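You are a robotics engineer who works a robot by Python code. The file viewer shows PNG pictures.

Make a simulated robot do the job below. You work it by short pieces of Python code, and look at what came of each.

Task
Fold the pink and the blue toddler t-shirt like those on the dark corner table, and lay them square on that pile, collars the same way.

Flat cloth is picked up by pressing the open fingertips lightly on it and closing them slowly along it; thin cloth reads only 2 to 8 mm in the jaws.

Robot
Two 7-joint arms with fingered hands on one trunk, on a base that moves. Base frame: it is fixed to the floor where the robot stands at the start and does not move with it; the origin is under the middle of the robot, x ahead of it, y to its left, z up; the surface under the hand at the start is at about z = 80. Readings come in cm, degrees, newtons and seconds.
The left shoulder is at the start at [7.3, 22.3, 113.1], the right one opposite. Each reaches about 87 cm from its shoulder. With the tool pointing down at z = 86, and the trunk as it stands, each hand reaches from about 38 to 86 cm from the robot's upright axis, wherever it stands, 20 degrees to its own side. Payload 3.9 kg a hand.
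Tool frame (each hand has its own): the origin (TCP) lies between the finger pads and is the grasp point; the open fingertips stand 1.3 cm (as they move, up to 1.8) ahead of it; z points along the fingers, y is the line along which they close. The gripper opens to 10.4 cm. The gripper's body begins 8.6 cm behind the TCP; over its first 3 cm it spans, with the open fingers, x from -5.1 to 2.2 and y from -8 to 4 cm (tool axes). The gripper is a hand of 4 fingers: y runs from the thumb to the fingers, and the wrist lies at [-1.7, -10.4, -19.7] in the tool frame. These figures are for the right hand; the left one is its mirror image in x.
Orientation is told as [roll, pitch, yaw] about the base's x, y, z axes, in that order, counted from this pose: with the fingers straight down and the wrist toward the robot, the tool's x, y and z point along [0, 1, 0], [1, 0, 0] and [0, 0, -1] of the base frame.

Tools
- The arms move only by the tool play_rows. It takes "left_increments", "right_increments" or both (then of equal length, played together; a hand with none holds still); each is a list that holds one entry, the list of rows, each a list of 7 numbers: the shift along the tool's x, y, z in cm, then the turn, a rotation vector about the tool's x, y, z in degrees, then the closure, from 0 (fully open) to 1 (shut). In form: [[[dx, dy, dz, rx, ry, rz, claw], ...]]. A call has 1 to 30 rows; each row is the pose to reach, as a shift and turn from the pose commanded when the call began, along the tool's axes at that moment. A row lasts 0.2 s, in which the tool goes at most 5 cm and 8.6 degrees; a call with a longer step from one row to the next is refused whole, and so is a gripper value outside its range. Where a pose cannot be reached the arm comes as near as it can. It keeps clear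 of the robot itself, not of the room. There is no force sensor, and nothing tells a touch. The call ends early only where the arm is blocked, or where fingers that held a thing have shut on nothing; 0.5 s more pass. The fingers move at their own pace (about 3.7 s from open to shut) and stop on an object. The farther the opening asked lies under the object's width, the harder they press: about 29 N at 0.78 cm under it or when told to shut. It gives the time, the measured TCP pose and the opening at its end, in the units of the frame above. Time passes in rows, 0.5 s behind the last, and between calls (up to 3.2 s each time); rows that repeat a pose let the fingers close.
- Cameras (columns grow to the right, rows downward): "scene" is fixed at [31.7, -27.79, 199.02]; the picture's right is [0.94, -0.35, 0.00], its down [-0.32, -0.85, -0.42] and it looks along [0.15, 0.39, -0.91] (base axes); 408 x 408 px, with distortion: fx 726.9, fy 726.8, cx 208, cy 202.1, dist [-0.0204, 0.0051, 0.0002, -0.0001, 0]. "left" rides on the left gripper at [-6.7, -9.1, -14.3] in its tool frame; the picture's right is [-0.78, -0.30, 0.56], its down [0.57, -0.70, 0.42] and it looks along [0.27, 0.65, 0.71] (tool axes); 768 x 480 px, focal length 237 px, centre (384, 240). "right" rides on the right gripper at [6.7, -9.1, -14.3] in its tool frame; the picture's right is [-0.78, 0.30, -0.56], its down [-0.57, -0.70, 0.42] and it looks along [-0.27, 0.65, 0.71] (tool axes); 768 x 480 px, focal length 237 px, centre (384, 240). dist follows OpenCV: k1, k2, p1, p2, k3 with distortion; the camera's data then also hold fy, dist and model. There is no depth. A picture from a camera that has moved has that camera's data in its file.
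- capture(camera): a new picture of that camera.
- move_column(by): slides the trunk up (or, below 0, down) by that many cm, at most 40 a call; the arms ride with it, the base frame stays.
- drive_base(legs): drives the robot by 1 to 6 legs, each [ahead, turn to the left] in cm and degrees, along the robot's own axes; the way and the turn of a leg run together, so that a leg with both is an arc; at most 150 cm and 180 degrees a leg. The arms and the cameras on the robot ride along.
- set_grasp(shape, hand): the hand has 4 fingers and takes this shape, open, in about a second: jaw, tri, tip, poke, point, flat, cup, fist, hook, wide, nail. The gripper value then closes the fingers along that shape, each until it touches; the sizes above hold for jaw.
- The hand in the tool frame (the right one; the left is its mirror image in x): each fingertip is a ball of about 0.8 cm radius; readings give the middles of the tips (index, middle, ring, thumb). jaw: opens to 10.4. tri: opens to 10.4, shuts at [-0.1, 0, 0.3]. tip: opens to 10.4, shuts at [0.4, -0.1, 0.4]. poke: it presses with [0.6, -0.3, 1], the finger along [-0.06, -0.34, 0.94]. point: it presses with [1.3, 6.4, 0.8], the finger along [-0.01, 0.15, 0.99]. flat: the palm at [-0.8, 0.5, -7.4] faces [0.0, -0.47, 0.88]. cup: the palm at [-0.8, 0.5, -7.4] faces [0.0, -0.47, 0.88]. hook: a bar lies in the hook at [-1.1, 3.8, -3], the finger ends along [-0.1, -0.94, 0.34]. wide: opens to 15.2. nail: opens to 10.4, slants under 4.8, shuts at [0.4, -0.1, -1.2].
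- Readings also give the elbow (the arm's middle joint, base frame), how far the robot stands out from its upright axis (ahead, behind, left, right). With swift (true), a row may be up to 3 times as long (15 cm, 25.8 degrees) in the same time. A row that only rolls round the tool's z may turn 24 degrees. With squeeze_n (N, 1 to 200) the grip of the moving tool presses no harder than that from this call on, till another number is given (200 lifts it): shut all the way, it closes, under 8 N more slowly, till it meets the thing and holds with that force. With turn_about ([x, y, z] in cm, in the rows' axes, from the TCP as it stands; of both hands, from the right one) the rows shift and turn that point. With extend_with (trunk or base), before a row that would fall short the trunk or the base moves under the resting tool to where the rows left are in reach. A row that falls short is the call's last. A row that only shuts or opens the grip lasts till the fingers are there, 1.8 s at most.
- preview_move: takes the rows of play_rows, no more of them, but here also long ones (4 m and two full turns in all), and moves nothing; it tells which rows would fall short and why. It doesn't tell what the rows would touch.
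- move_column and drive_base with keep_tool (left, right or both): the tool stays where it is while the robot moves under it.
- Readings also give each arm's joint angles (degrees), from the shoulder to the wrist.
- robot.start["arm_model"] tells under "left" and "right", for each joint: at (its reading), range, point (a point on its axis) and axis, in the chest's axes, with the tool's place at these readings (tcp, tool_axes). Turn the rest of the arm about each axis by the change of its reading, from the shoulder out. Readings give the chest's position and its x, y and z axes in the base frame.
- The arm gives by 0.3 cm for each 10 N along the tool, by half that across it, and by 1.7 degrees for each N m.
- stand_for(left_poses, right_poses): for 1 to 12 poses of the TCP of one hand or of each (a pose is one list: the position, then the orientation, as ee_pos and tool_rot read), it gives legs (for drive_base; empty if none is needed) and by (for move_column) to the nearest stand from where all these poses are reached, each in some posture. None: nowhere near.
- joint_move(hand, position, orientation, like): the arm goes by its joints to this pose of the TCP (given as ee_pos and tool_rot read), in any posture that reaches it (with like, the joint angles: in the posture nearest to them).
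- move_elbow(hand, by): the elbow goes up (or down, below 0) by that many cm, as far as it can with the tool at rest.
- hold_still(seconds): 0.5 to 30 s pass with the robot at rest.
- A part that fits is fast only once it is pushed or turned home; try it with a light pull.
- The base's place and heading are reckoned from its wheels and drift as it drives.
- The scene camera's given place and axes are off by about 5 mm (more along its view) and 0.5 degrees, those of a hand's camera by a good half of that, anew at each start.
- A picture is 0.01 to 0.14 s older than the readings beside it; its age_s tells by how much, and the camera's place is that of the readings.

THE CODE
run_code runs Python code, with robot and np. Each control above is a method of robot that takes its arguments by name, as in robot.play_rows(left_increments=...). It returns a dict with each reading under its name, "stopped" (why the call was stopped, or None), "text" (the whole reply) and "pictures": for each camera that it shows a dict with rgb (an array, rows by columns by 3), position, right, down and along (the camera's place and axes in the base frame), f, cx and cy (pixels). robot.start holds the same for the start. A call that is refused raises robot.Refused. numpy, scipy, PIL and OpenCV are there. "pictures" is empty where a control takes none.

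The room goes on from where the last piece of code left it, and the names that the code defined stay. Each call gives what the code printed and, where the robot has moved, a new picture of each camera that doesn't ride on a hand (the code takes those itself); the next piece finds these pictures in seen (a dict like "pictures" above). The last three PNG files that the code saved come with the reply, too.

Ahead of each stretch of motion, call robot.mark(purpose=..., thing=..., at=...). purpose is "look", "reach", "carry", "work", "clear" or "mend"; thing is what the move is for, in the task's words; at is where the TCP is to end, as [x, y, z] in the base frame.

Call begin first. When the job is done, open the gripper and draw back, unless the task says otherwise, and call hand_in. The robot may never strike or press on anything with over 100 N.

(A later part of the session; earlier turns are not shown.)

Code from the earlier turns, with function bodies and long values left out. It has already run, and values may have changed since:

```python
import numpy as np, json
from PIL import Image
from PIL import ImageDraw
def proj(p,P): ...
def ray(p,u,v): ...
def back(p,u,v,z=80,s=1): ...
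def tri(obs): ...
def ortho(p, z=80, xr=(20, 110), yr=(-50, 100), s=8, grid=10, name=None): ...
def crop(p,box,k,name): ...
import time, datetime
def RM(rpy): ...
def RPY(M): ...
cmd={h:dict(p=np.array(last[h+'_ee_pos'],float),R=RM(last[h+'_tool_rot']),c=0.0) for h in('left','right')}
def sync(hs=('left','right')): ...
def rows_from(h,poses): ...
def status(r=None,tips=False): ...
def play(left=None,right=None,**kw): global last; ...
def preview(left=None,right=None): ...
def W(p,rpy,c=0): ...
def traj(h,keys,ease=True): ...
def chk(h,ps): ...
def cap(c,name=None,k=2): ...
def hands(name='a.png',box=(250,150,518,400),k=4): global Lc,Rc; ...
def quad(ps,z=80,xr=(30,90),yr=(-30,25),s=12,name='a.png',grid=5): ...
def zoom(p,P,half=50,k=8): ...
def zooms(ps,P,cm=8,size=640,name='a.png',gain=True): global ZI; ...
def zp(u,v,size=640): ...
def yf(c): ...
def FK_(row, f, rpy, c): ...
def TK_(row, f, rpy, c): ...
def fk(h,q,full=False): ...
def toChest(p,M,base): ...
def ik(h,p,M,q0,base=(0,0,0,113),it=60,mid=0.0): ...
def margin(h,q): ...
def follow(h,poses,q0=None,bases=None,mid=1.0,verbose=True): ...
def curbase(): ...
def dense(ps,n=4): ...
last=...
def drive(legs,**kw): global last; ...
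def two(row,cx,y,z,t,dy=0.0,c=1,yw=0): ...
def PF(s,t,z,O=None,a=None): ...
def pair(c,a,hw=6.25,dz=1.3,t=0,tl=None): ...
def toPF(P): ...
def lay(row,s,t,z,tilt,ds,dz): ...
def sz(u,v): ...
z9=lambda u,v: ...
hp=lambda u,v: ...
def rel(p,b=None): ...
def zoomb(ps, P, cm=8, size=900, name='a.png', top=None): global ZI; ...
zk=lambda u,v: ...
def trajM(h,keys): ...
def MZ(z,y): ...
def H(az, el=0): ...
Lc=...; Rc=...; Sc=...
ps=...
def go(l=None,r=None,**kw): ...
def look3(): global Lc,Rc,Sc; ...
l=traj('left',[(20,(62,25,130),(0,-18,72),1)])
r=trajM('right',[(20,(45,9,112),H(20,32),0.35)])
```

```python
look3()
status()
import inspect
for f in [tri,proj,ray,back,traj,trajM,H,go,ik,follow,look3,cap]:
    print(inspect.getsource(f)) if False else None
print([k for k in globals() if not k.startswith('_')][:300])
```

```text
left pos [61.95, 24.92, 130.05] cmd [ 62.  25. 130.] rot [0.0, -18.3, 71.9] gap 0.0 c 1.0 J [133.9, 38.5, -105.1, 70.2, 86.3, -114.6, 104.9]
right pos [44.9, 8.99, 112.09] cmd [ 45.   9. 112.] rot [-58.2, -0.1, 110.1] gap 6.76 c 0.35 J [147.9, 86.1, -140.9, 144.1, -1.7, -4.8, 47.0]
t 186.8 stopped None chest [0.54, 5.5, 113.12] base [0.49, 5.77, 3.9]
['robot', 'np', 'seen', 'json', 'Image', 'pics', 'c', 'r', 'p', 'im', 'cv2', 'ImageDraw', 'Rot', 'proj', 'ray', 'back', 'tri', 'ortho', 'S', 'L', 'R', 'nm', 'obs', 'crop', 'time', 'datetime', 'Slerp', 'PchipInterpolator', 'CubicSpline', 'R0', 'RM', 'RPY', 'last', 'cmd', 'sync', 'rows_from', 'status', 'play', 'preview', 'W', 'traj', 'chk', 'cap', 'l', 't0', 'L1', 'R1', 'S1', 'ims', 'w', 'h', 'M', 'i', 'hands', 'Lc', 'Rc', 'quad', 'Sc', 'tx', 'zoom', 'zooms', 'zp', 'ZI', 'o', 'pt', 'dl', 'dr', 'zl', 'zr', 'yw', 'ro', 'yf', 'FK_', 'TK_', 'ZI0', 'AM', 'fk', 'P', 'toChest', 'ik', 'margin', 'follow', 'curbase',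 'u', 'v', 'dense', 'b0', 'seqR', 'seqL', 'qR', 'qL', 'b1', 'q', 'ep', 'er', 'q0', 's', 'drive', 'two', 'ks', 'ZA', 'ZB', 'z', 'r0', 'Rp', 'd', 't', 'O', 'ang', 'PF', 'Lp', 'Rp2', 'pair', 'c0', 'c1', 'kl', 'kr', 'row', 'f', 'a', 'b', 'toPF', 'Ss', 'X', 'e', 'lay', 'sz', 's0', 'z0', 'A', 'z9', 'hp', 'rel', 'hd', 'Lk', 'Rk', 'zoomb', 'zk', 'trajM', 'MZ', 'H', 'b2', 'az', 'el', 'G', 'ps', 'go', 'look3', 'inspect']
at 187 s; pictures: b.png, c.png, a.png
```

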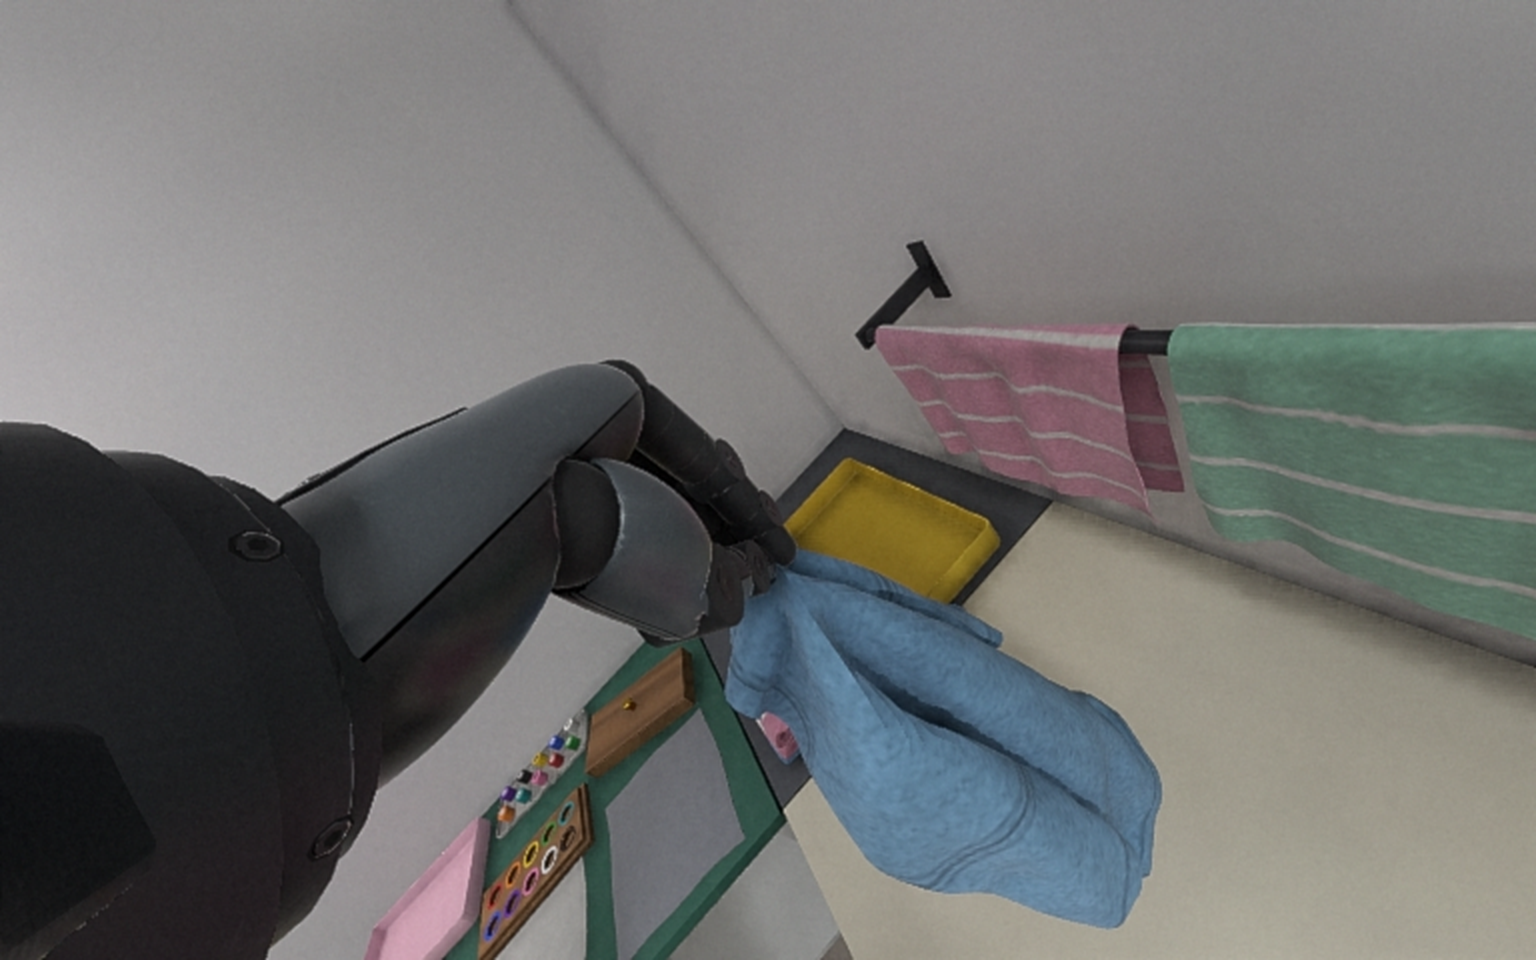

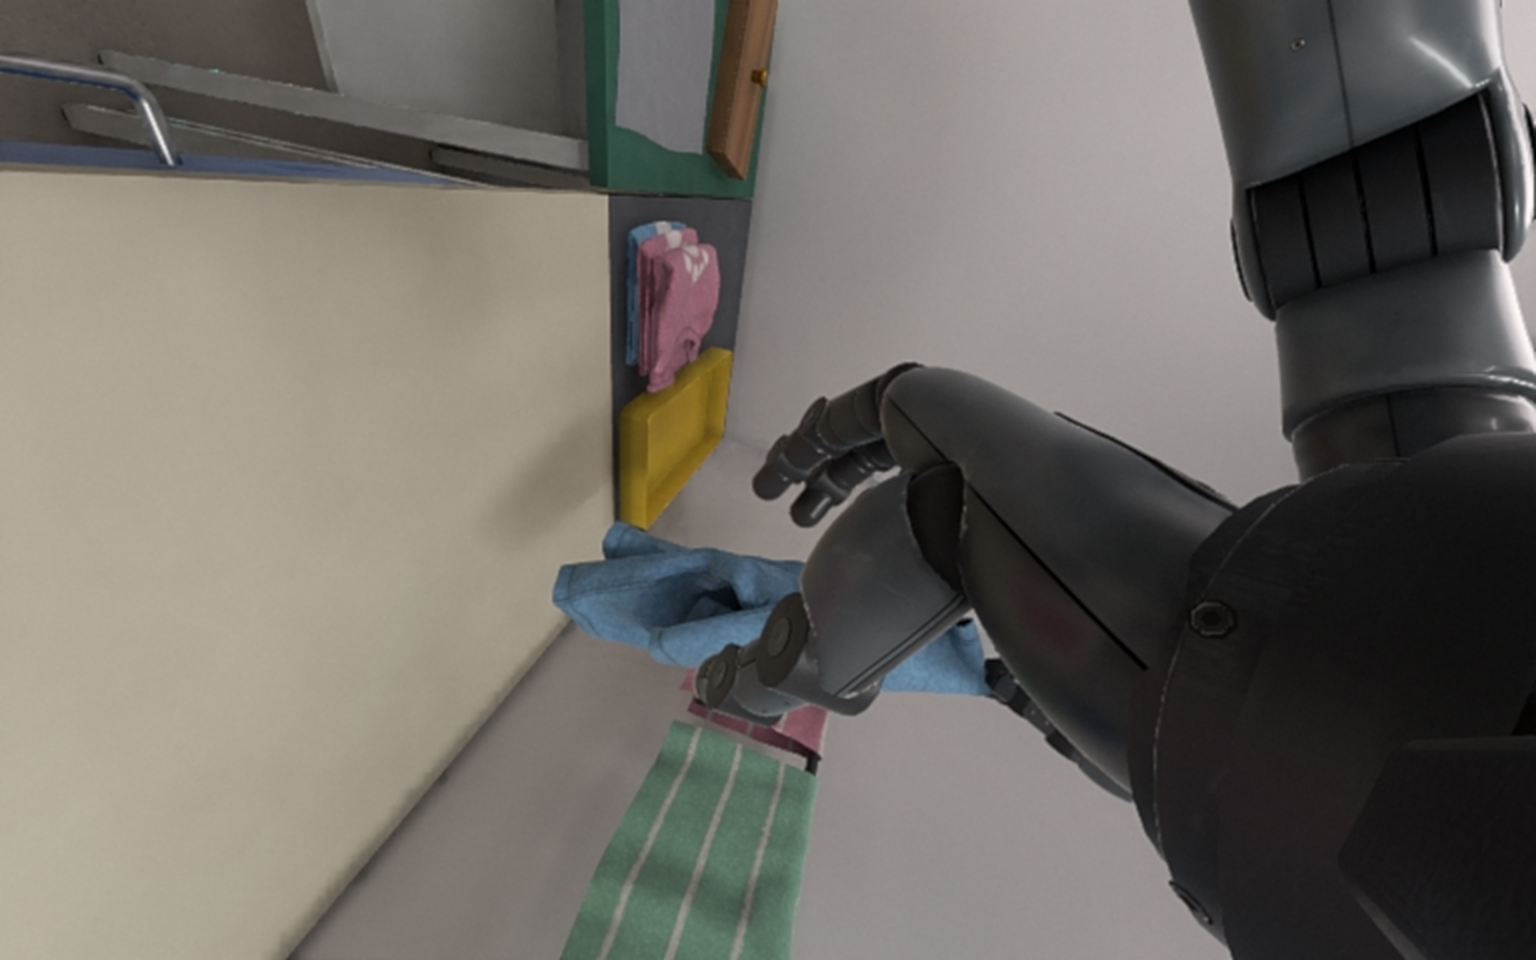

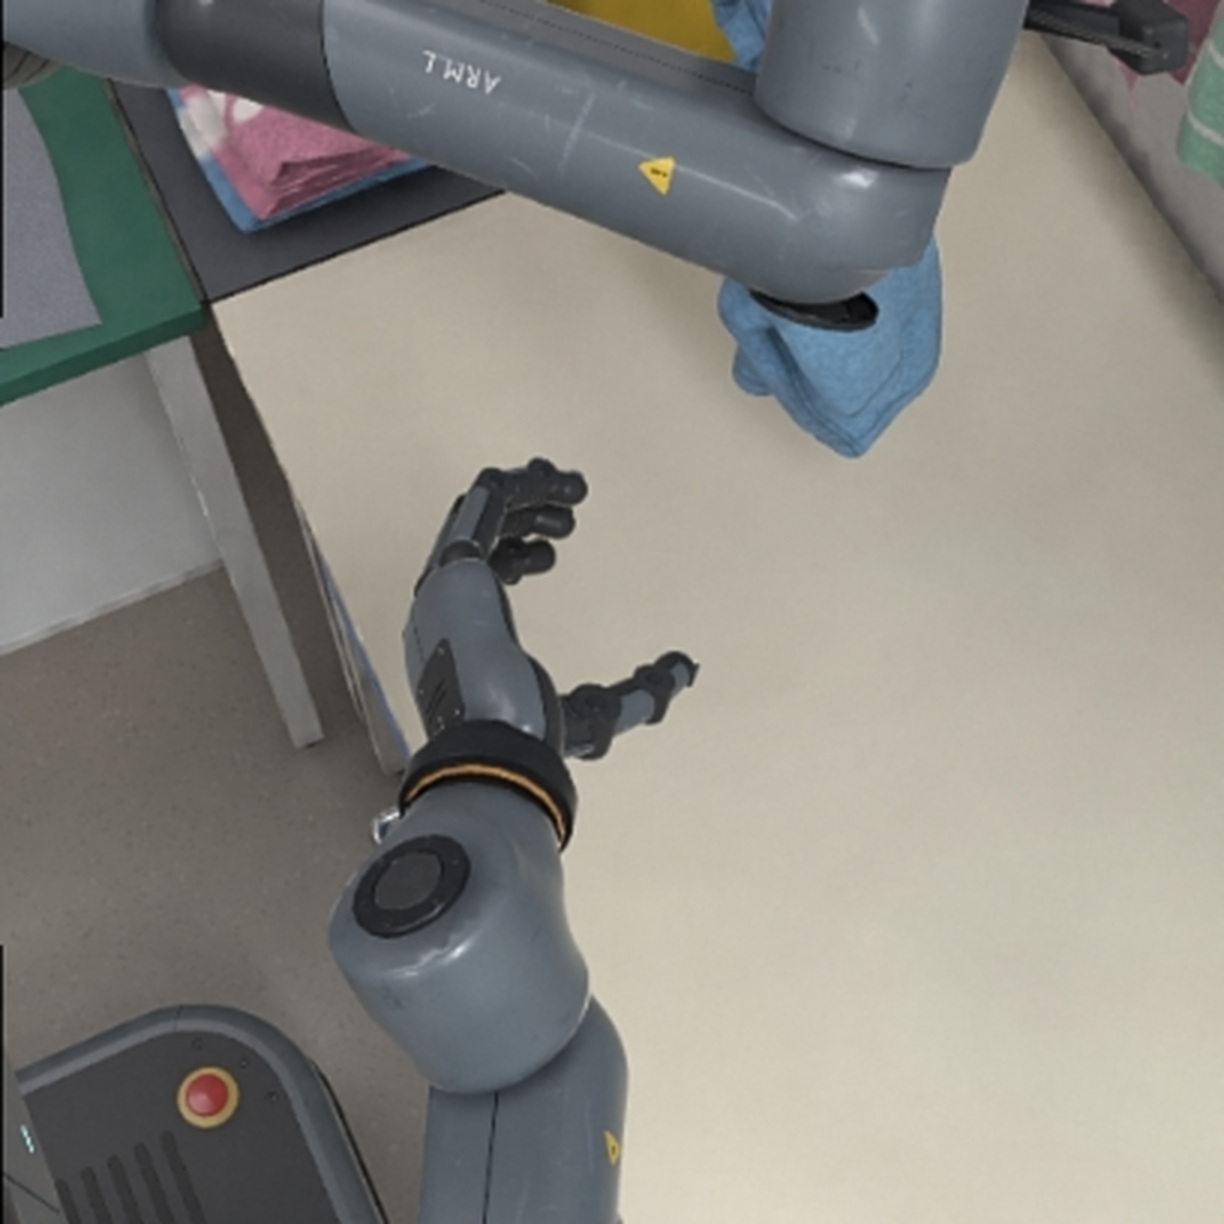

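```python
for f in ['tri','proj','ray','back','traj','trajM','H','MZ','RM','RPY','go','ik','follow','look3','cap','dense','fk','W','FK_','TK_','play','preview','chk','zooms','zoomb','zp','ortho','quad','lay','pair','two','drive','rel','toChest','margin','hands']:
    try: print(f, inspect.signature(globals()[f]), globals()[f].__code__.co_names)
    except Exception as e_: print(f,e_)
def crp(p,x0,y0,x1,y1,k,name,grid=10):
    a=Image.fromarray(p['rgb']).crop((x0,y0,x1,y1)).resize(((x1-x0)*k,(y1-y0)*k),Image.BICUBIC)
    a=np.array(a).astype(float); lo,hi=np.percentile(a,1),np.percentile(a,99.5)
    a=Image.fromarray(np.clip((a-lo)/(hi-lo)*255,0,255).astype(np.uint8))
    d=ImageDraw.Draw(a)
    for x in range((x0//grid+1)*grid,x1,grid):
        d.line([((x-x0+.5)*k,0),((x-x0+.5)*k,8)],fill=(255,255,0)); d.text(((x-x0+.5)*k+2,8),str(x),fill=(255,255,0))
    for y in range((y0//grid+1)*grid,y1,grid):
        d.line([(0,(y-y0+.5)*k),(8,(y-y0+.5)*k)],fill=(255,255,0)); d.text((10,(y-y0+.5)*k-5),str(y),fill=(255,255,0))
    a.save(name)
crp(Lc,350,260,600,475,5,'a.png')
crp(Rc,265,245,505,365,6,'b.png')
crp(Sc,225,0,330,165,8,'c.png')
for p_ in (Lc,Rc,Sc): print(np.round(p_['position'],1),np.round(p_['along'],2))
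```

```text
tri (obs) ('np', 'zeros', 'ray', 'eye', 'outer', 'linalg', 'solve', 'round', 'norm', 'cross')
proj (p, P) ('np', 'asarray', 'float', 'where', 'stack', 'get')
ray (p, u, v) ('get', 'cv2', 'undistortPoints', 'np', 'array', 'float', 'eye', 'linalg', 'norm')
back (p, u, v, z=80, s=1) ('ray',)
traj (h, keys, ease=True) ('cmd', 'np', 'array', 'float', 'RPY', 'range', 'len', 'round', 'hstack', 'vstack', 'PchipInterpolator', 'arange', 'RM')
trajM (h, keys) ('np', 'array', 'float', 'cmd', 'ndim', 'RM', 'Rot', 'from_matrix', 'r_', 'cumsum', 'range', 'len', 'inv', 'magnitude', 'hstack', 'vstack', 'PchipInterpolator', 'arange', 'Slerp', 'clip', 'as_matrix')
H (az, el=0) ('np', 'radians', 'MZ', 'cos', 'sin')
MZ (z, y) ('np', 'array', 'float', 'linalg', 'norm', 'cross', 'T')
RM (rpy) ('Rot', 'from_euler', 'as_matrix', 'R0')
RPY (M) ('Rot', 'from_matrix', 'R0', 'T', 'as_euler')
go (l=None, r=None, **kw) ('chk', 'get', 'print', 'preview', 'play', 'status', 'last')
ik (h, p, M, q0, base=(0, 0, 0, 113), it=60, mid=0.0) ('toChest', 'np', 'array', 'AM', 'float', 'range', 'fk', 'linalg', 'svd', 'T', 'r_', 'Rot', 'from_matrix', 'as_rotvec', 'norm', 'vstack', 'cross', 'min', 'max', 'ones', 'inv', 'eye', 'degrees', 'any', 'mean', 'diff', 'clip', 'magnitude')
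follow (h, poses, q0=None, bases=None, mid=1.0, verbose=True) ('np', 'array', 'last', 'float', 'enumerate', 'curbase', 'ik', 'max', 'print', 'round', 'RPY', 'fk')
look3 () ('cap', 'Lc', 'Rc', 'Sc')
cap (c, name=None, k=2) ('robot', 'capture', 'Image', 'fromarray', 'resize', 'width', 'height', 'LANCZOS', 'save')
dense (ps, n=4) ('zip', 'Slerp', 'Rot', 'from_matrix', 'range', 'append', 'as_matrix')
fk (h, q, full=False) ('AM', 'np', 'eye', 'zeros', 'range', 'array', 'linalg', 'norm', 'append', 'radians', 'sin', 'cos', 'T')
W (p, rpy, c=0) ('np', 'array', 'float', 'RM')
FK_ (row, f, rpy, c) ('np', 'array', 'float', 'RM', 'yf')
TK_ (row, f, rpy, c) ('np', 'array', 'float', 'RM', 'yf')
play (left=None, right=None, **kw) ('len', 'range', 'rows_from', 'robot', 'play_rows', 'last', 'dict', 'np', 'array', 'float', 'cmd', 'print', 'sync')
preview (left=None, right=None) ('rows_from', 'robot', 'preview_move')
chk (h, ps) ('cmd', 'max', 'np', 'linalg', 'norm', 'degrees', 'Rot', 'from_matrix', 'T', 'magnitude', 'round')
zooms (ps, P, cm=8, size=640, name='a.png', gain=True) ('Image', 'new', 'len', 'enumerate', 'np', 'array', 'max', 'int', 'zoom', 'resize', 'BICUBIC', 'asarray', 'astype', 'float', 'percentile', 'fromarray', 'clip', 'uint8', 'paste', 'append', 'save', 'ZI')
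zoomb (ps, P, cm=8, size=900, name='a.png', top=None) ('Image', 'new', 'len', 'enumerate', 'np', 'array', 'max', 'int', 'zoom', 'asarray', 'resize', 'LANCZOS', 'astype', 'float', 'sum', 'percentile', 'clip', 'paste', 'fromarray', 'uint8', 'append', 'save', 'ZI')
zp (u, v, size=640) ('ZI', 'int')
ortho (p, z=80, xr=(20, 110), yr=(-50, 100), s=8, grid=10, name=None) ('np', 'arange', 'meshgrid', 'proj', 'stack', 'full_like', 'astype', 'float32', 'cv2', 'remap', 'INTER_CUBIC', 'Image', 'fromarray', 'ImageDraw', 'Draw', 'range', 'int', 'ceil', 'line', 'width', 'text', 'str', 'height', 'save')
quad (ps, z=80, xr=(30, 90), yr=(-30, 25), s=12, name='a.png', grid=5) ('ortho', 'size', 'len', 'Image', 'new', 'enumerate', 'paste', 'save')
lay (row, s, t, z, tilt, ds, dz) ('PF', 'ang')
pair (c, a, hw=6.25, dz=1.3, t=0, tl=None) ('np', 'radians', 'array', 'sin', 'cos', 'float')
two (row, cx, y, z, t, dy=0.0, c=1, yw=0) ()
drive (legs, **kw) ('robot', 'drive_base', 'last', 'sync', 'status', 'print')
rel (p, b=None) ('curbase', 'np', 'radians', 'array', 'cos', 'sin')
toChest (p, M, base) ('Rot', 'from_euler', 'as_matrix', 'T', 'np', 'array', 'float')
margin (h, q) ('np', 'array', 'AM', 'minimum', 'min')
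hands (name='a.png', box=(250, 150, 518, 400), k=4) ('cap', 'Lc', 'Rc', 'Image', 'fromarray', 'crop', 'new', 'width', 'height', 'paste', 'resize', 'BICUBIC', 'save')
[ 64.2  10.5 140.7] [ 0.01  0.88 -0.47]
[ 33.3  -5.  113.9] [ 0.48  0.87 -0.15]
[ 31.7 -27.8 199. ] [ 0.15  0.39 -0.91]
at 187 s; pictures: a.png, b.png, c.png
```

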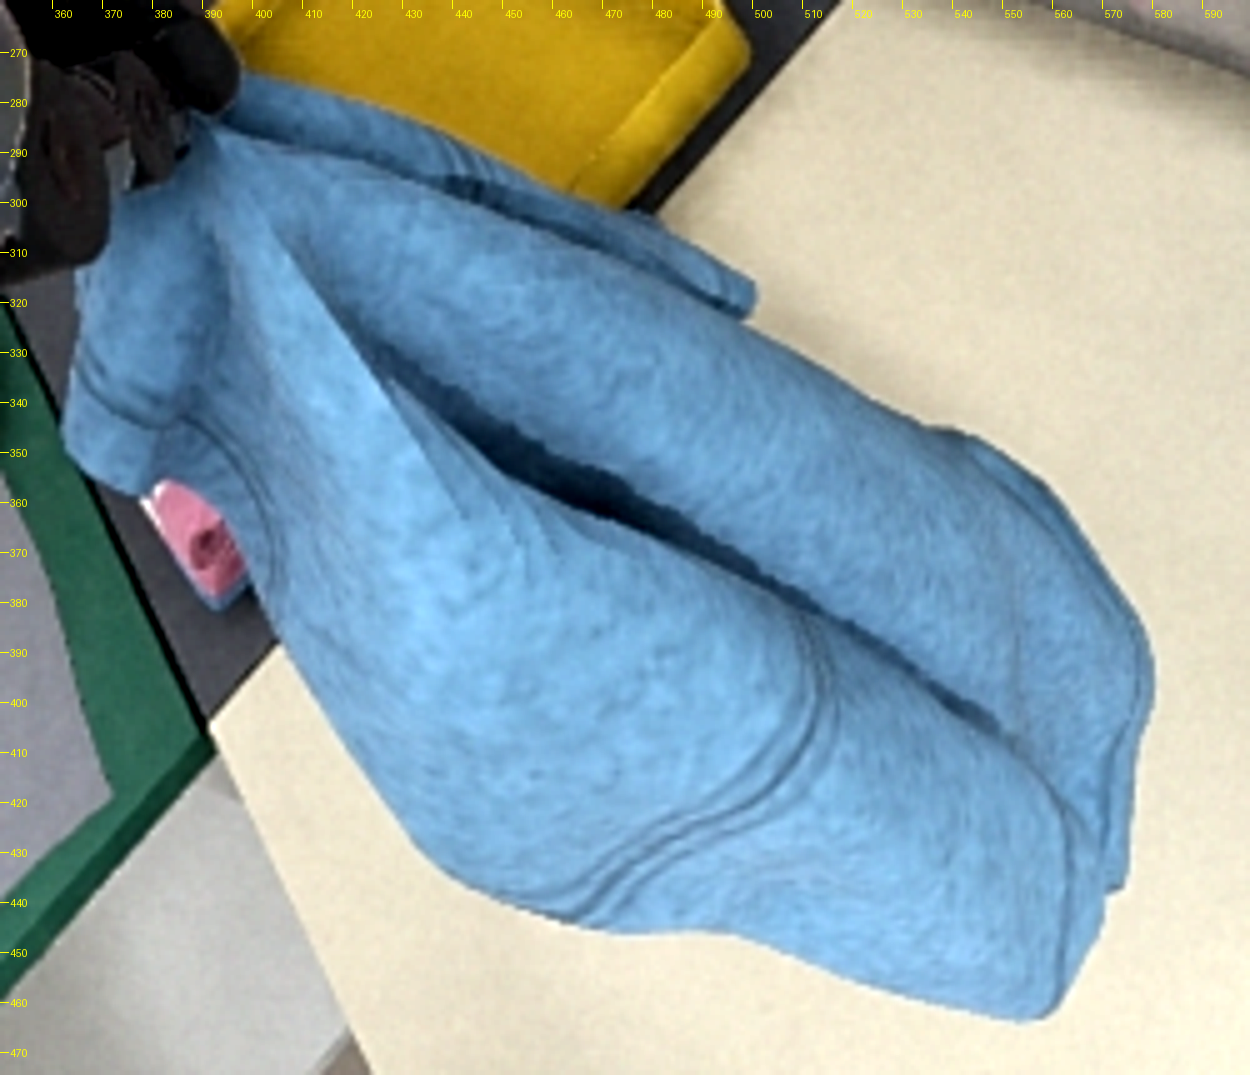

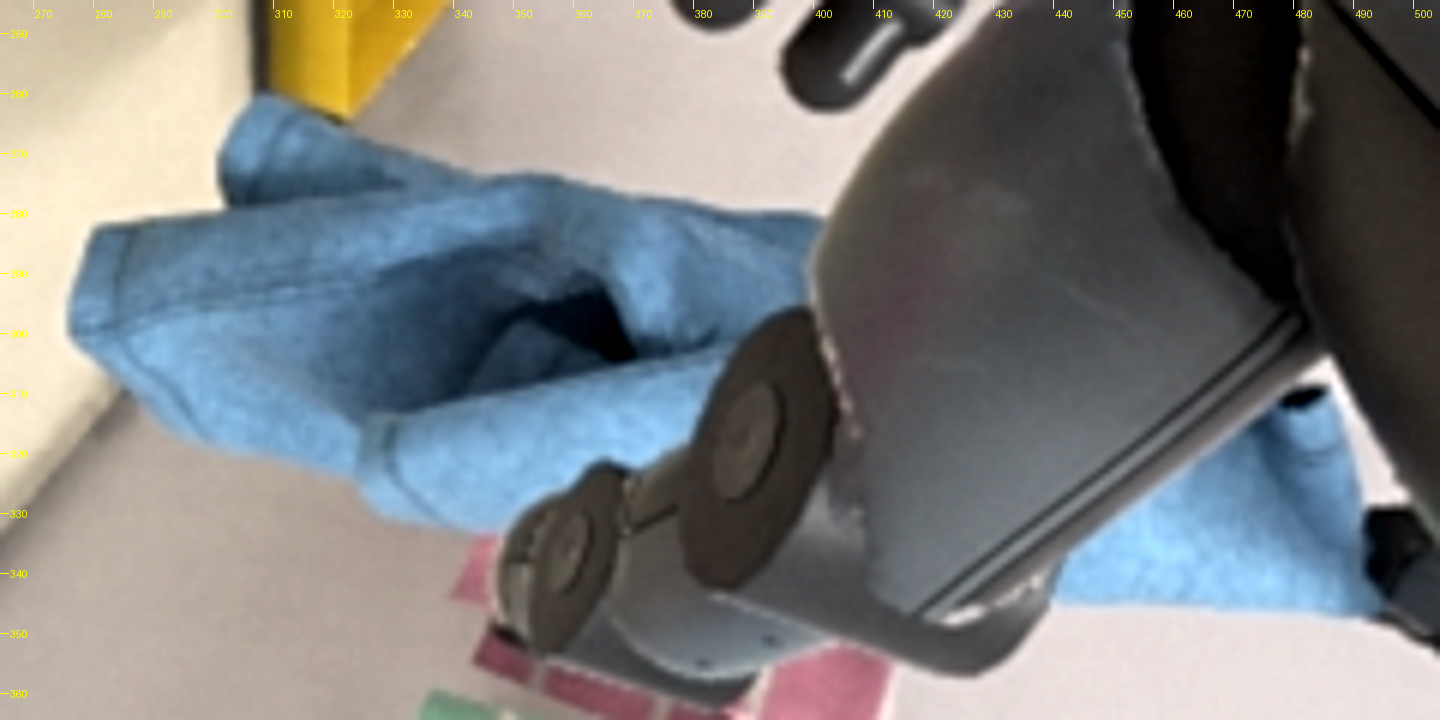

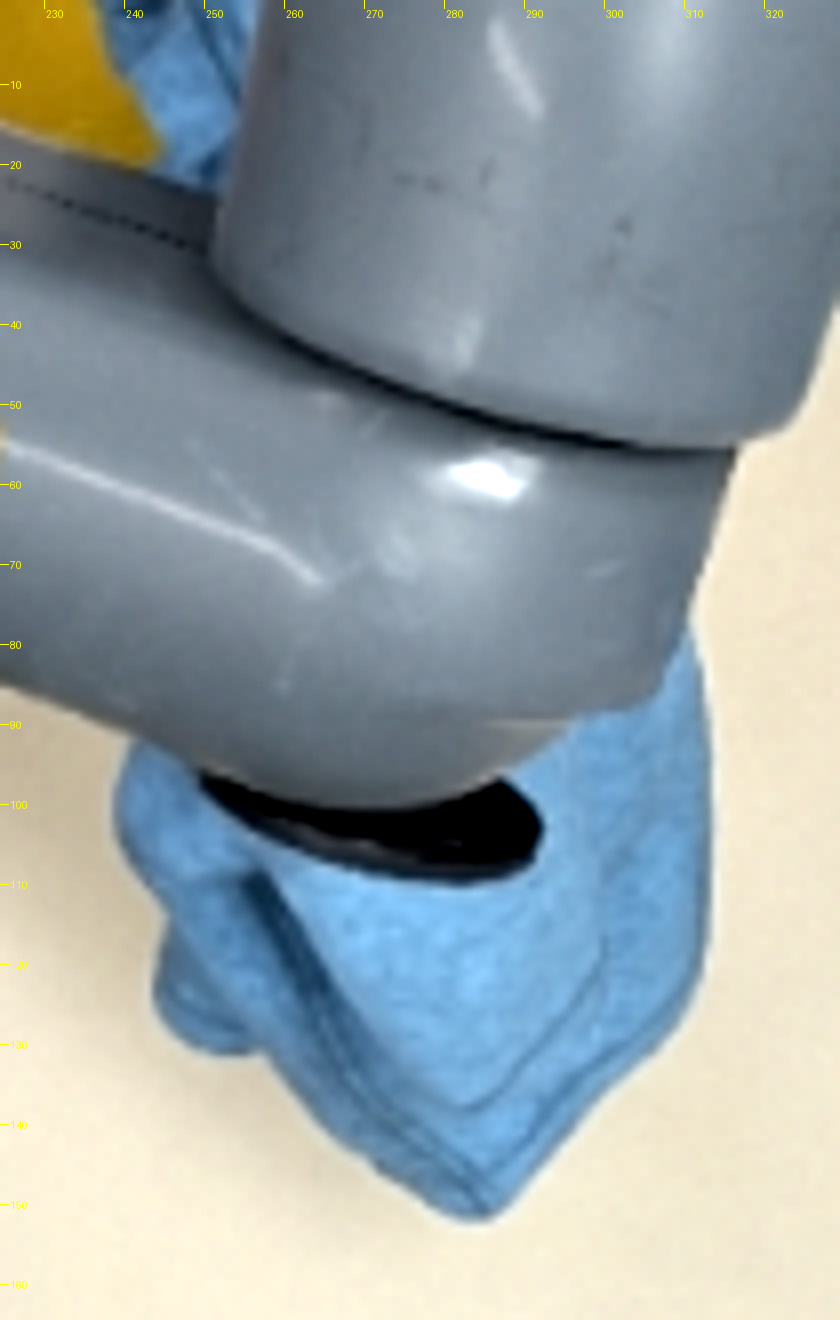

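```python
Ss=dict(Sc); Ss['position']=np.array(Sc['position'])+[0.8,-1.4,0]
print('cuff tip',tri([(Lc,557,463),(Rc,324,313)]), tri([(Lc,557,463),(Rc,324,313),(Ss,282,139)]))
print('cuff tip b',tri([(Lc,557,463),(Ss,282,139)]))
# epipolar lines of Lc outline points in Rc
def epi(pa,u,v,pb,zs):
    return [(z_,np.round(back(pa,u,v,z_),1).tolist(),np.round(proj(pb,back(pa,u,v,z_)),0).tolist()) for z_ in zs]
for nm_,(u_,v_) in dict(tip=(557,463),mid=(495,446),seam=(465,443),corner=(437,435),collarB=(403,382),collarA=(362,347),seamtop=(512,385)).items():
    print(nm_)
    for e_ in epi(Lc,u_,v_,Rc,(126,122,118,115,112,109,106,103,100,97)): print('  ',e_, np.round(proj(Ss,np.array(e_[1])),0))
```

```text
cuff tip (array([ 60.64261142,  18.41022556, 103.09456863]), [np.float64(0.11), np.float64(0.11)]) (array([ 61.26727895,  18.32472103, 103.16696015]), [np.float64(0.7), np.float64(0.42), np.float64(1.04)])
cuff tip b (array([ 61.19194427,  17.4133465 , 105.58604919]), [np.float64(0.66), np.float64(0.66)])
tip
   (126, [62.8, 13.6, 126.0], [480.0, 411.0]) [318.  73.]
   (122, [62.4, 14.5, 122.0], [448.0, 391.0]) [308.  87.]
   (118, [62.0, 15.3, 118.0], [418.0, 372.0]) [299. 100.]
   (115, [61.7, 16.0, 115.0], [398.0, 358.0]) [292. 109.]
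   (112, [61.4, 16.6, 112.0], [378.0, 346.0]) [286. 118.]
   (109, [61.1, 17.2, 109.0], [359.0, 333.0]) [281. 126.]
   (106, [60.9, 17.9, 106.0], [341.0, 322.0]) [276. 133.]
   (103, [60.6, 18.5, 103.0], [324.0, 311.0]) [271. 140.]
   (100, [60.3, 19.2, 100.0], [308.0, 301.0]) [265. 147.]
   (97, [60.0, 19.8, 97.0], [293.0, 291.0]) [261. 153.]
mid
   (126, [61.1, 15.4, 126.0], [484.0, 389.0]) [299.  66.]
   (122, [60.2, 16.7, 122.0], [453.0, 364.0]) [285.  78.]
   (118, [59.4, 18.1, 118.0], [426.0, 341.0]) [272.  89.]
   (115, [58.7, 19.1, 115.0], [406.0, 325.0]) [263.  97.]
   (112, [58.1, 20.1, 112.0], [388.0, 310.0]) [255. 105.]
   (109, [57.4, 21.1, 109.0], [371.0, 296.0]) [246. 112.]
   (106, [56.8, 22.1, 106.0], [355.0, 283.0]) [239. 118.]
   (103, [56.1, 23.1, 103.0], [339.0, 270.0]) [232. 125.]
   (100, [55.5, 24.1, 100.0], [325.0, 259.0]) [225. 131.]
   (97, [54.9, 25.1, 97.0], [311.0, 247.0]) [219. 136.]
seam
   (126, [59.9, 16.3, 126.0], [486.0, 376.0]) [287.  63.]
   (122, [58.7, 17.9, 122.0], [457.0, 349.0]) [270.  75.]
   (118, [57.5, 19.5, 118.0], [430.0, 324.0]) [255.  85.]
   (115, [56.6, 20.7, 115.0], [411.0, 306.0]) [244.  93.]
   (112, [55.7, 21.9, 112.0], [394.0, 290.0]) [234. 100.]
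   (109, [54.9, 23.0, 109.0], [377.0, 275.0]) [226. 106.]
   (106, [54.0, 24.2, 106.0], [361.0, 260.0]) [217. 113.]
   (103, [53.1, 25.4, 103.0], [347.0, 247.0]) [208. 119.]
   (100, [52.2, 26.6, 100.0], [333.0, 234.0]) [200. 124.]
   (97, [51.3, 27.8, 97.0], [320.0, 222.0]) [192. 129.]
corner
   (126, [58.7, 17.5, 126.0], [489.0, 362.0]) [274.  58.]
   (122, [57.3, 19.4, 122.0], [460.0, 332.0]) [256.  69.]
   (118, [55.8, 21.3, 118.0], [434.0, 305.0]) [238.  78.]
   (115, [54.6, 22.7, 115.0], [416.0, 287.0]) [225.  85.]
   (112, [53.5, 24.1, 112.0], [400.0, 269.0]) [214.  92.]
   (109, [52.4, 25.6, 109.0], [384.0, 253.0]) [203.  97.]
   (106, [51.3, 27.0, 106.0], [369.0, 238.0]) [193. 103.]
   (103, [50.2, 28.4, 103.0], [355.0, 223.0]) [184. 109.]
   (100, [49.1, 29.8, 100.0], [342.0, 210.0]) [175. 114.]
   (97, [47.9, 31.3, 97.0], [330.0, 197.0]) [166. 118.]
collarB
   (126, [58.3, 21.3, 126.0], [486.0, 336.0]) [259.  35.]
   (122, [56.7, 24.2, 122.0], [460.0, 305.0]) [237.  41.]
   (118, [55.1, 27.1, 118.0], [438.0, 277.0]) [217.  47.]
   (115, [53.9, 29.3, 115.0], [423.0, 259.0]) [204.  50.]
   (112, [52.7, 31.5, 112.0], [409.0, 242.0]) [191.  53.]
   (109, [51.4, 33.7, 109.0], [396.0, 227.0]) [178.  57.]
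   (106, [50.2, 35.9, 106.0], [385.0, 213.0]) [167.  60.]
   (103, [49.0, 38.1, 103.0], [374.0, 200.0]) [156.  62.]
   (100, [47.8, 40.3, 100.0], [364.0, 187.0]) [146.  65.]
   (97, [46.6, 42.5, 97.0], [354.0, 176.0]) [136.  67.]
collarA
   (126, [56.2, 26.6, 126.0], [487.0, 300.0]) [228.   8.]
   (122, [54.1, 31.0, 122.0], [464.0, 266.0]) [200.   8.]
   (118, [51.9, 35.4, 118.0], [445.0, 238.0]) [175.   8.]
   (115, [50.3, 38.7, 115.0], [433.0, 219.0]) [158.   8.]
   (112, [48.7, 42.0, 112.0], [421.0, 203.0]) [142.   8.]
   (109, [47.0, 45.3, 109.0], [411.0, 188.0]) [126.   8.]
   (106, [45.4, 48.6, 106.0], [402.0, 174.0]) [113.   7.]
   (103, [43.8, 51.9, 103.0], [394.0, 162.0]) [100.   7.]
   (100, [42.1, 55.2, 100.0], [386.0, 151.0]) [87.  7.]
   (97, [40.5, 58.5, 97.0], [379.0, 140.0]) [75.  7.]
seamtop
   (126, [63.6, 16.6, 126.0], [476.0, 391.0]) [314.  52.]
   (122, [63.5, 18.3, 122.0], [446.0, 369.0]) [304.  61.]
   (118, [63.3, 19.9, 118.0], [420.0, 349.0]) [294.  70.]
   (115, [63.2, 21.2, 115.0], [403.0, 335.0]) [287.  76.]
   (112, [63.1, 22.4, 112.0], [386.0, 323.0]) [281.  81.]
   (109, [63.0, 23.7, 109.0], [371.0, 311.0]) [275.  86.]
   (106, [62.9, 24.9, 106.0], [357.0, 300.0]) [270.  91.]
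   (103, [62.7, 26.2, 103.0], [344.0, 290.0]) [264.  96.]
   (100, [62.6, 27.4, 100.0], [332.0, 281.0]) [259. 100.]
   (97, [62.5, 28.7, 97.0], [320.0, 272.0]) [254. 104.]
at 187 s; pictures: none, as the robot has not moved
```

```python
for az,el,pp in [(10,10,(48.5,19,115)),(0,10,(48.5,20.5,115)),(-10,10,(48.5,22,115)),(10,20,(49,19,116))]:
    ps=trajM('right',[(5,pp,H(az,el),0.4)])
    print(az,el,chk('right',ps))
    follow('right',dense([cmd['right']]+ps) if False else ps,verbose=False)
    print(preview(None,ps)['text'][:400])
print(type(ps[0]),ps[0])
```

```text
10 10 (np.float64(3.26), np.float64(7.15))
Traceback (most recent call last):
  File "code70", line 5, in <module>
    print(preview(None,ps)['text'][:400])
          ~~~~~~~~~~~~~~~~^^^^^^^^
TypeError: string indices must be integers, not 'str'
at 187 s; pictures: scene
```

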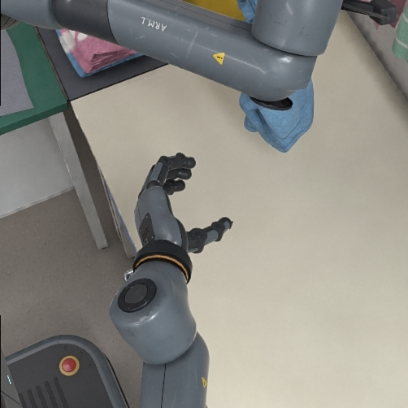

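```python
for az,el,pp in [(10,10,(48.5,19,115)),(0,10,(48.5,20.5,115)),(-10,10,(48.5,22,115)),(10,20,(49,19,116))]:
    ps=trajM('right',[(6,pp,H(az,el),0.4)])
    print(az,el,chk('right',ps))
    follow('right',ps,verbose=True)
    print(preview(None,ps)[:400])
print(type(ps[0]),ps[0])
# scene offset check with right finger tips
print({k:v for k,v in last.items() if 'tip' in k})
```

```text
10 10 (np.float64(2.65), np.float64(5.81))
right [ 45.3   9.7 112.2] [-60.   0. 109.] J [ 146.   84. -139.  143.   -7.   -7.   53.] err 0.0 0.0 elb z 134
right [ 45.9  11.6 112.8] [-64.   0. 107.] J [ 141.   80. -132.  143.   -6.  -15.   52.] err 0.0 0.0 elb z 134
right [ 46.8  14.  113.5] [-69.   0. 105.] J [ 130.   75. -120.  143.   -0.  -27.   45.] err 0.0 0.0 elb z 133
right [ 47.6  16.4 114.2] [-74.   0. 103.] J [ 121.   68. -109.  141.    2.  -39.   39.] err 0.0 0.0 elb z 131
right [ 48.2  18.3 114.8] [-78.   0. 101.] J [ 114.   63. -103.  139.    2.  -47.   35.] err 0.0 0.0 elb z 130
right [ 48.5  19.  115. ] [-80.   0. 100.] J [109.  60. -98. 138.   2. -50.  31.] err 0.0 0.0 elb z 128
every row is in reach
right fingertips at the last pose, as now bent (base frame): [[47.9, 23.1, 113.9], [48.2, 23.1, 116.1], [48.2, 23.1, 118.3], [49.4, 14.9, 115.0]]
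0 10 (np.float64(2.98), np.float64(7.14))
right [ 45.3   9.9 112.2] [-60.   0. 109.] J [ 148.   83. -139.  143.   -7.   -8.   54.] err 0.0 0.0 elb z 134
right [ 45.9  12.  112.8] [-64.   1. 105.] J [ 146.   76. -135.  143.   -5.  -18.   56.] err 0.0 0.0 elb z 136
right [ 46.8  14.8 113.5] [-69.   1. 100.] J [ 138.   69. -124.  143.    4.  -34.   50.] err 0.0 0.0 elb z 136
right [ 47.6  17.5 114.2] [-74.   1.  95.] J [ 124.   61. -108.  141.   11.  -51.   39.] err 0.0 0.0 elb z 133
right [ 48.2  19.6 114.8] [-78.   0.  91.] J [ 116.   53. -100.  137.   12.  -62.   34.] err 0.0 0.0 elb z 130
right [ 48.5  20.5 115. ] [-80.   0.  90.] J [110.  49. -95. 135.  12. -67.  29.] err 0.0 0.0 elb z 128
every row is in reach
right fingertips at the last pose, as now bent (base frame): [[48.6, 24.6, 113.9], [49.0, 24.6, 116.1], [48.9, 24.6, 118.3], [48.7, 16.3, 115.0]]
-10 10 (np.float64(3.32), np.float64(8.92))
right [ 45.3  10.  112.2] [-60.   0. 108.] J [ 149.   82. -140.  143.   -7.   -9.   56.] err 0.0 0.0 elb z 135
right [ 45.9  12.4 112.8] [-64.   1. 102.] J [ 151.   72. -138.  143.   -4.  -21.   60.] err 0.0 0.0 elb z 138
right [ 46.8  15.5 113.5] [-69.   1.  95.] J [ 141.   63. -123.  143.   12.  -41.   50.] err 0.0 0.0 elb z 138
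right [ 47.6  18.6 114.2] [-74.   1.  88.] J [ 125.   53. -105.  139.   20.  -62.   39.] err 0.0 0.0 elb z 134
right [ 48.2  21.  114.8] [-78.   0.  82.] J [119.  43. -98. 132.  22. -75.  35.] err 0.0 0.0 elb z 131
right [ 48.5  22.  115. ] [-80.   0.  80.] J [116.  39. -95. 129.  21. -80.  33.] err 0.0 0.0 elb z 130
every row is in reach
right fingertips at the last pose, as now bent (base frame): [[49.3, 26.0, 113.9], [49.7, 25.9, 116.1], [49.7, 25.9, 118.3], [47.9, 17.8, 115.0]]
10 20 (np.float64(2.77), np.float64(3.76))
right [ 45.3   9.7 112.3] [-59.   0. 109.] J [ 147.   84. -139.  143.   -4.   -6.   51.] err 0.0 0.0 elb z 134
right [ 46.   11.6 113. ] [-61.   0. 107.] J [ 142.   80. -131.  143.    3.  -13.   46.] err 0.0 0.0 elb z 134
right [ 47.  14. 114.] [-64.   0. 105.] J [ 131.   76. -117.  143.   14.  -24.   37.] err 0.0 0.0 elb z 133
right [ 48.   16.4 115. ] [-67.   0. 103.] J [ 124.   70. -107.  140.   18.  -33.   33.] err 0.0 0.0 elb z 132
right [ 48.7  18.3 115.7] [-69.   0. 101.] J [ 119.   65. -101.  138.   20.  -39.   30.] err 0.0 0.0 elb z 131
right [ 49.  19. 116.] [-70.   0. 100.] J [115.  63. -96. 136.  21. -42.  27.] err 0.0 0.0 elb z 130
every row is in reach
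right fingertips at the last pose, as now bent (base frame): [[48.2, 23.0, 114.9], [48.9, 23.2, 117.0], [49.3, 23.2, 119.2], [49.9, 14.9, 116.0]]
<class 'tuple'> (array([ 45.2962963 ,   9.74074074, 112.2962963 ]), array([[-0.48744729, -0.32987823,  0.80844016],
       [-0.1714704 ,  0.94402266,  0.28181398],
       [-0.85615013, -0.0012541 , -0.51672564]]), 0.3537037037037037)
{'left_fingertips': [[-0.68, 0.67, 0.23], [1.12, 0.72, 0.41], [3.04, 0.19, 0.03], [0.22, 0.23, -0.16]], 'right_fingertips': [[1.07, 4.13, 0.35], [-1.08, 4.17, 0.34], [-3.38, 4.04, 0.06], [0.04, -4.2, 0.3]]}
at 187 s; pictures: scene
```

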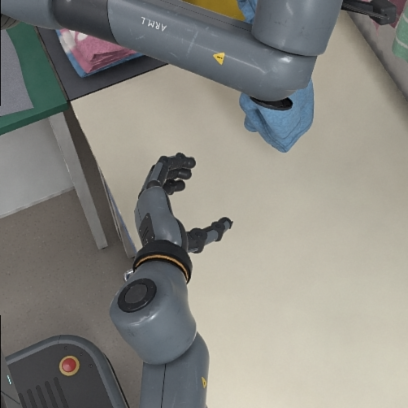

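```python
status()
print(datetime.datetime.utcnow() if hasattr(datetime,'datetime') else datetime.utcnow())
pR,MR=np.array(cmd['right'][0]),np.array(cmd['right'][1])
for f_ in last['right_fingertips']:
    P_=pR+MR@np.array(f_); print(np.round(P_,1),np.round(proj(Sc,P_)*3,0),np.round(proj(Ss,P_)*3,0))
```

```text
left pos [61.95, 24.92, 130.05] cmd [ 62.  25. 130.] rot [0.0, -18.3, 71.9] gap 0.0 c 1.0 J [133.9, 38.5, -105.1, 70.2, 86.3, -114.6, 104.9]
right pos [44.9, 8.99, 112.09] cmd [ 45.   9. 112.] rot [-58.2, -0.1, 110.1] gap 6.76 c 0.35 J [147.9, 86.1, -140.9, 144.1, -1.7, -4.8, 47.0]
t 186.8 stopped None chest [0.54, 5.5, 113.12] base [0.49, 5.77, 3.9]
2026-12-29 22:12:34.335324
Traceback (most recent call last):
  File "code72", line 3, in <module>
    pR,MR=np.array(cmd['right'][0]),np.array(cmd['right'][1])
                   ~~~~~~~~~~~~^^^
KeyError: 0
at 187 s; pictures: none, as the robot has not moved
```

```python
print(cmd['right'])
pR=np.array([44.9,8.99,112.09]); MR=RM([-58.2,-0.1,110.1])
for f_ in last['right_fingertips']:
    P_=pR+MR@np.array(f_); print(np.round(P_,1),np.round(proj(Sc,P_)*3,0),np.round(proj(Ss,P_)*3,0))
```

```text
{'p': array([ 45.,   9., 112.]), 'R': array([[-4.97961222e-01, -3.42020143e-01,  7.96904538e-01],
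       [-1.81243063e-01,  9.39692621e-01,  2.90049531e-01],
       [-8.48048096e-01,  5.55111512e-17, -5.29919264e-01]]), 'c': 0.35}
[ 43.2  12.8 111. ] [545. 576.] [518. 555.]
[ 44.3  13.2 112.8] [563. 542.] [535. 522.]
[ 45.2  13.4 114.9] [581. 510.] [552. 489.]
[ 46.6   5.1 111.9] [677. 692.] [648. 670.]
at 187 s; pictures: none, as the robot has not moved
```

```python
SOFF=np.array([-0.25,-1.1,0])
robot.mark(purpose='reach',thing='blue t-shirt, free shoulder',at=[57.5,21,113])
ps=trajM('right',[(6,(48.5,20.5,115),H(0,10),0.4)])
go(None,ps)
look3()
```

```text
left pos [61.96, 25.01, 130.01] cmd [ 62.  25. 130.] rot [0.0, -18.3, 71.9] gap 0.0 c 1.0 J [133.9, 38.7, -105.0, 70.3, 86.2, -114.6, 104.8]
right pos [48.35, 20.51, 115.09] cmd [ 48.5  20.5 115. ] rot [-80.1, -0.2, 90.1] gap 6.31 c 0.4 J [147.9, 44.0, -124.9, 134.6, 10.8, -54.5, 62.2]
t 189.0 stopped None chest [0.55, 5.52, 113.05] base [0.49, 5.77, 3.9]
at 189 s; pictures: scene, b.png, c.png, a.png
```

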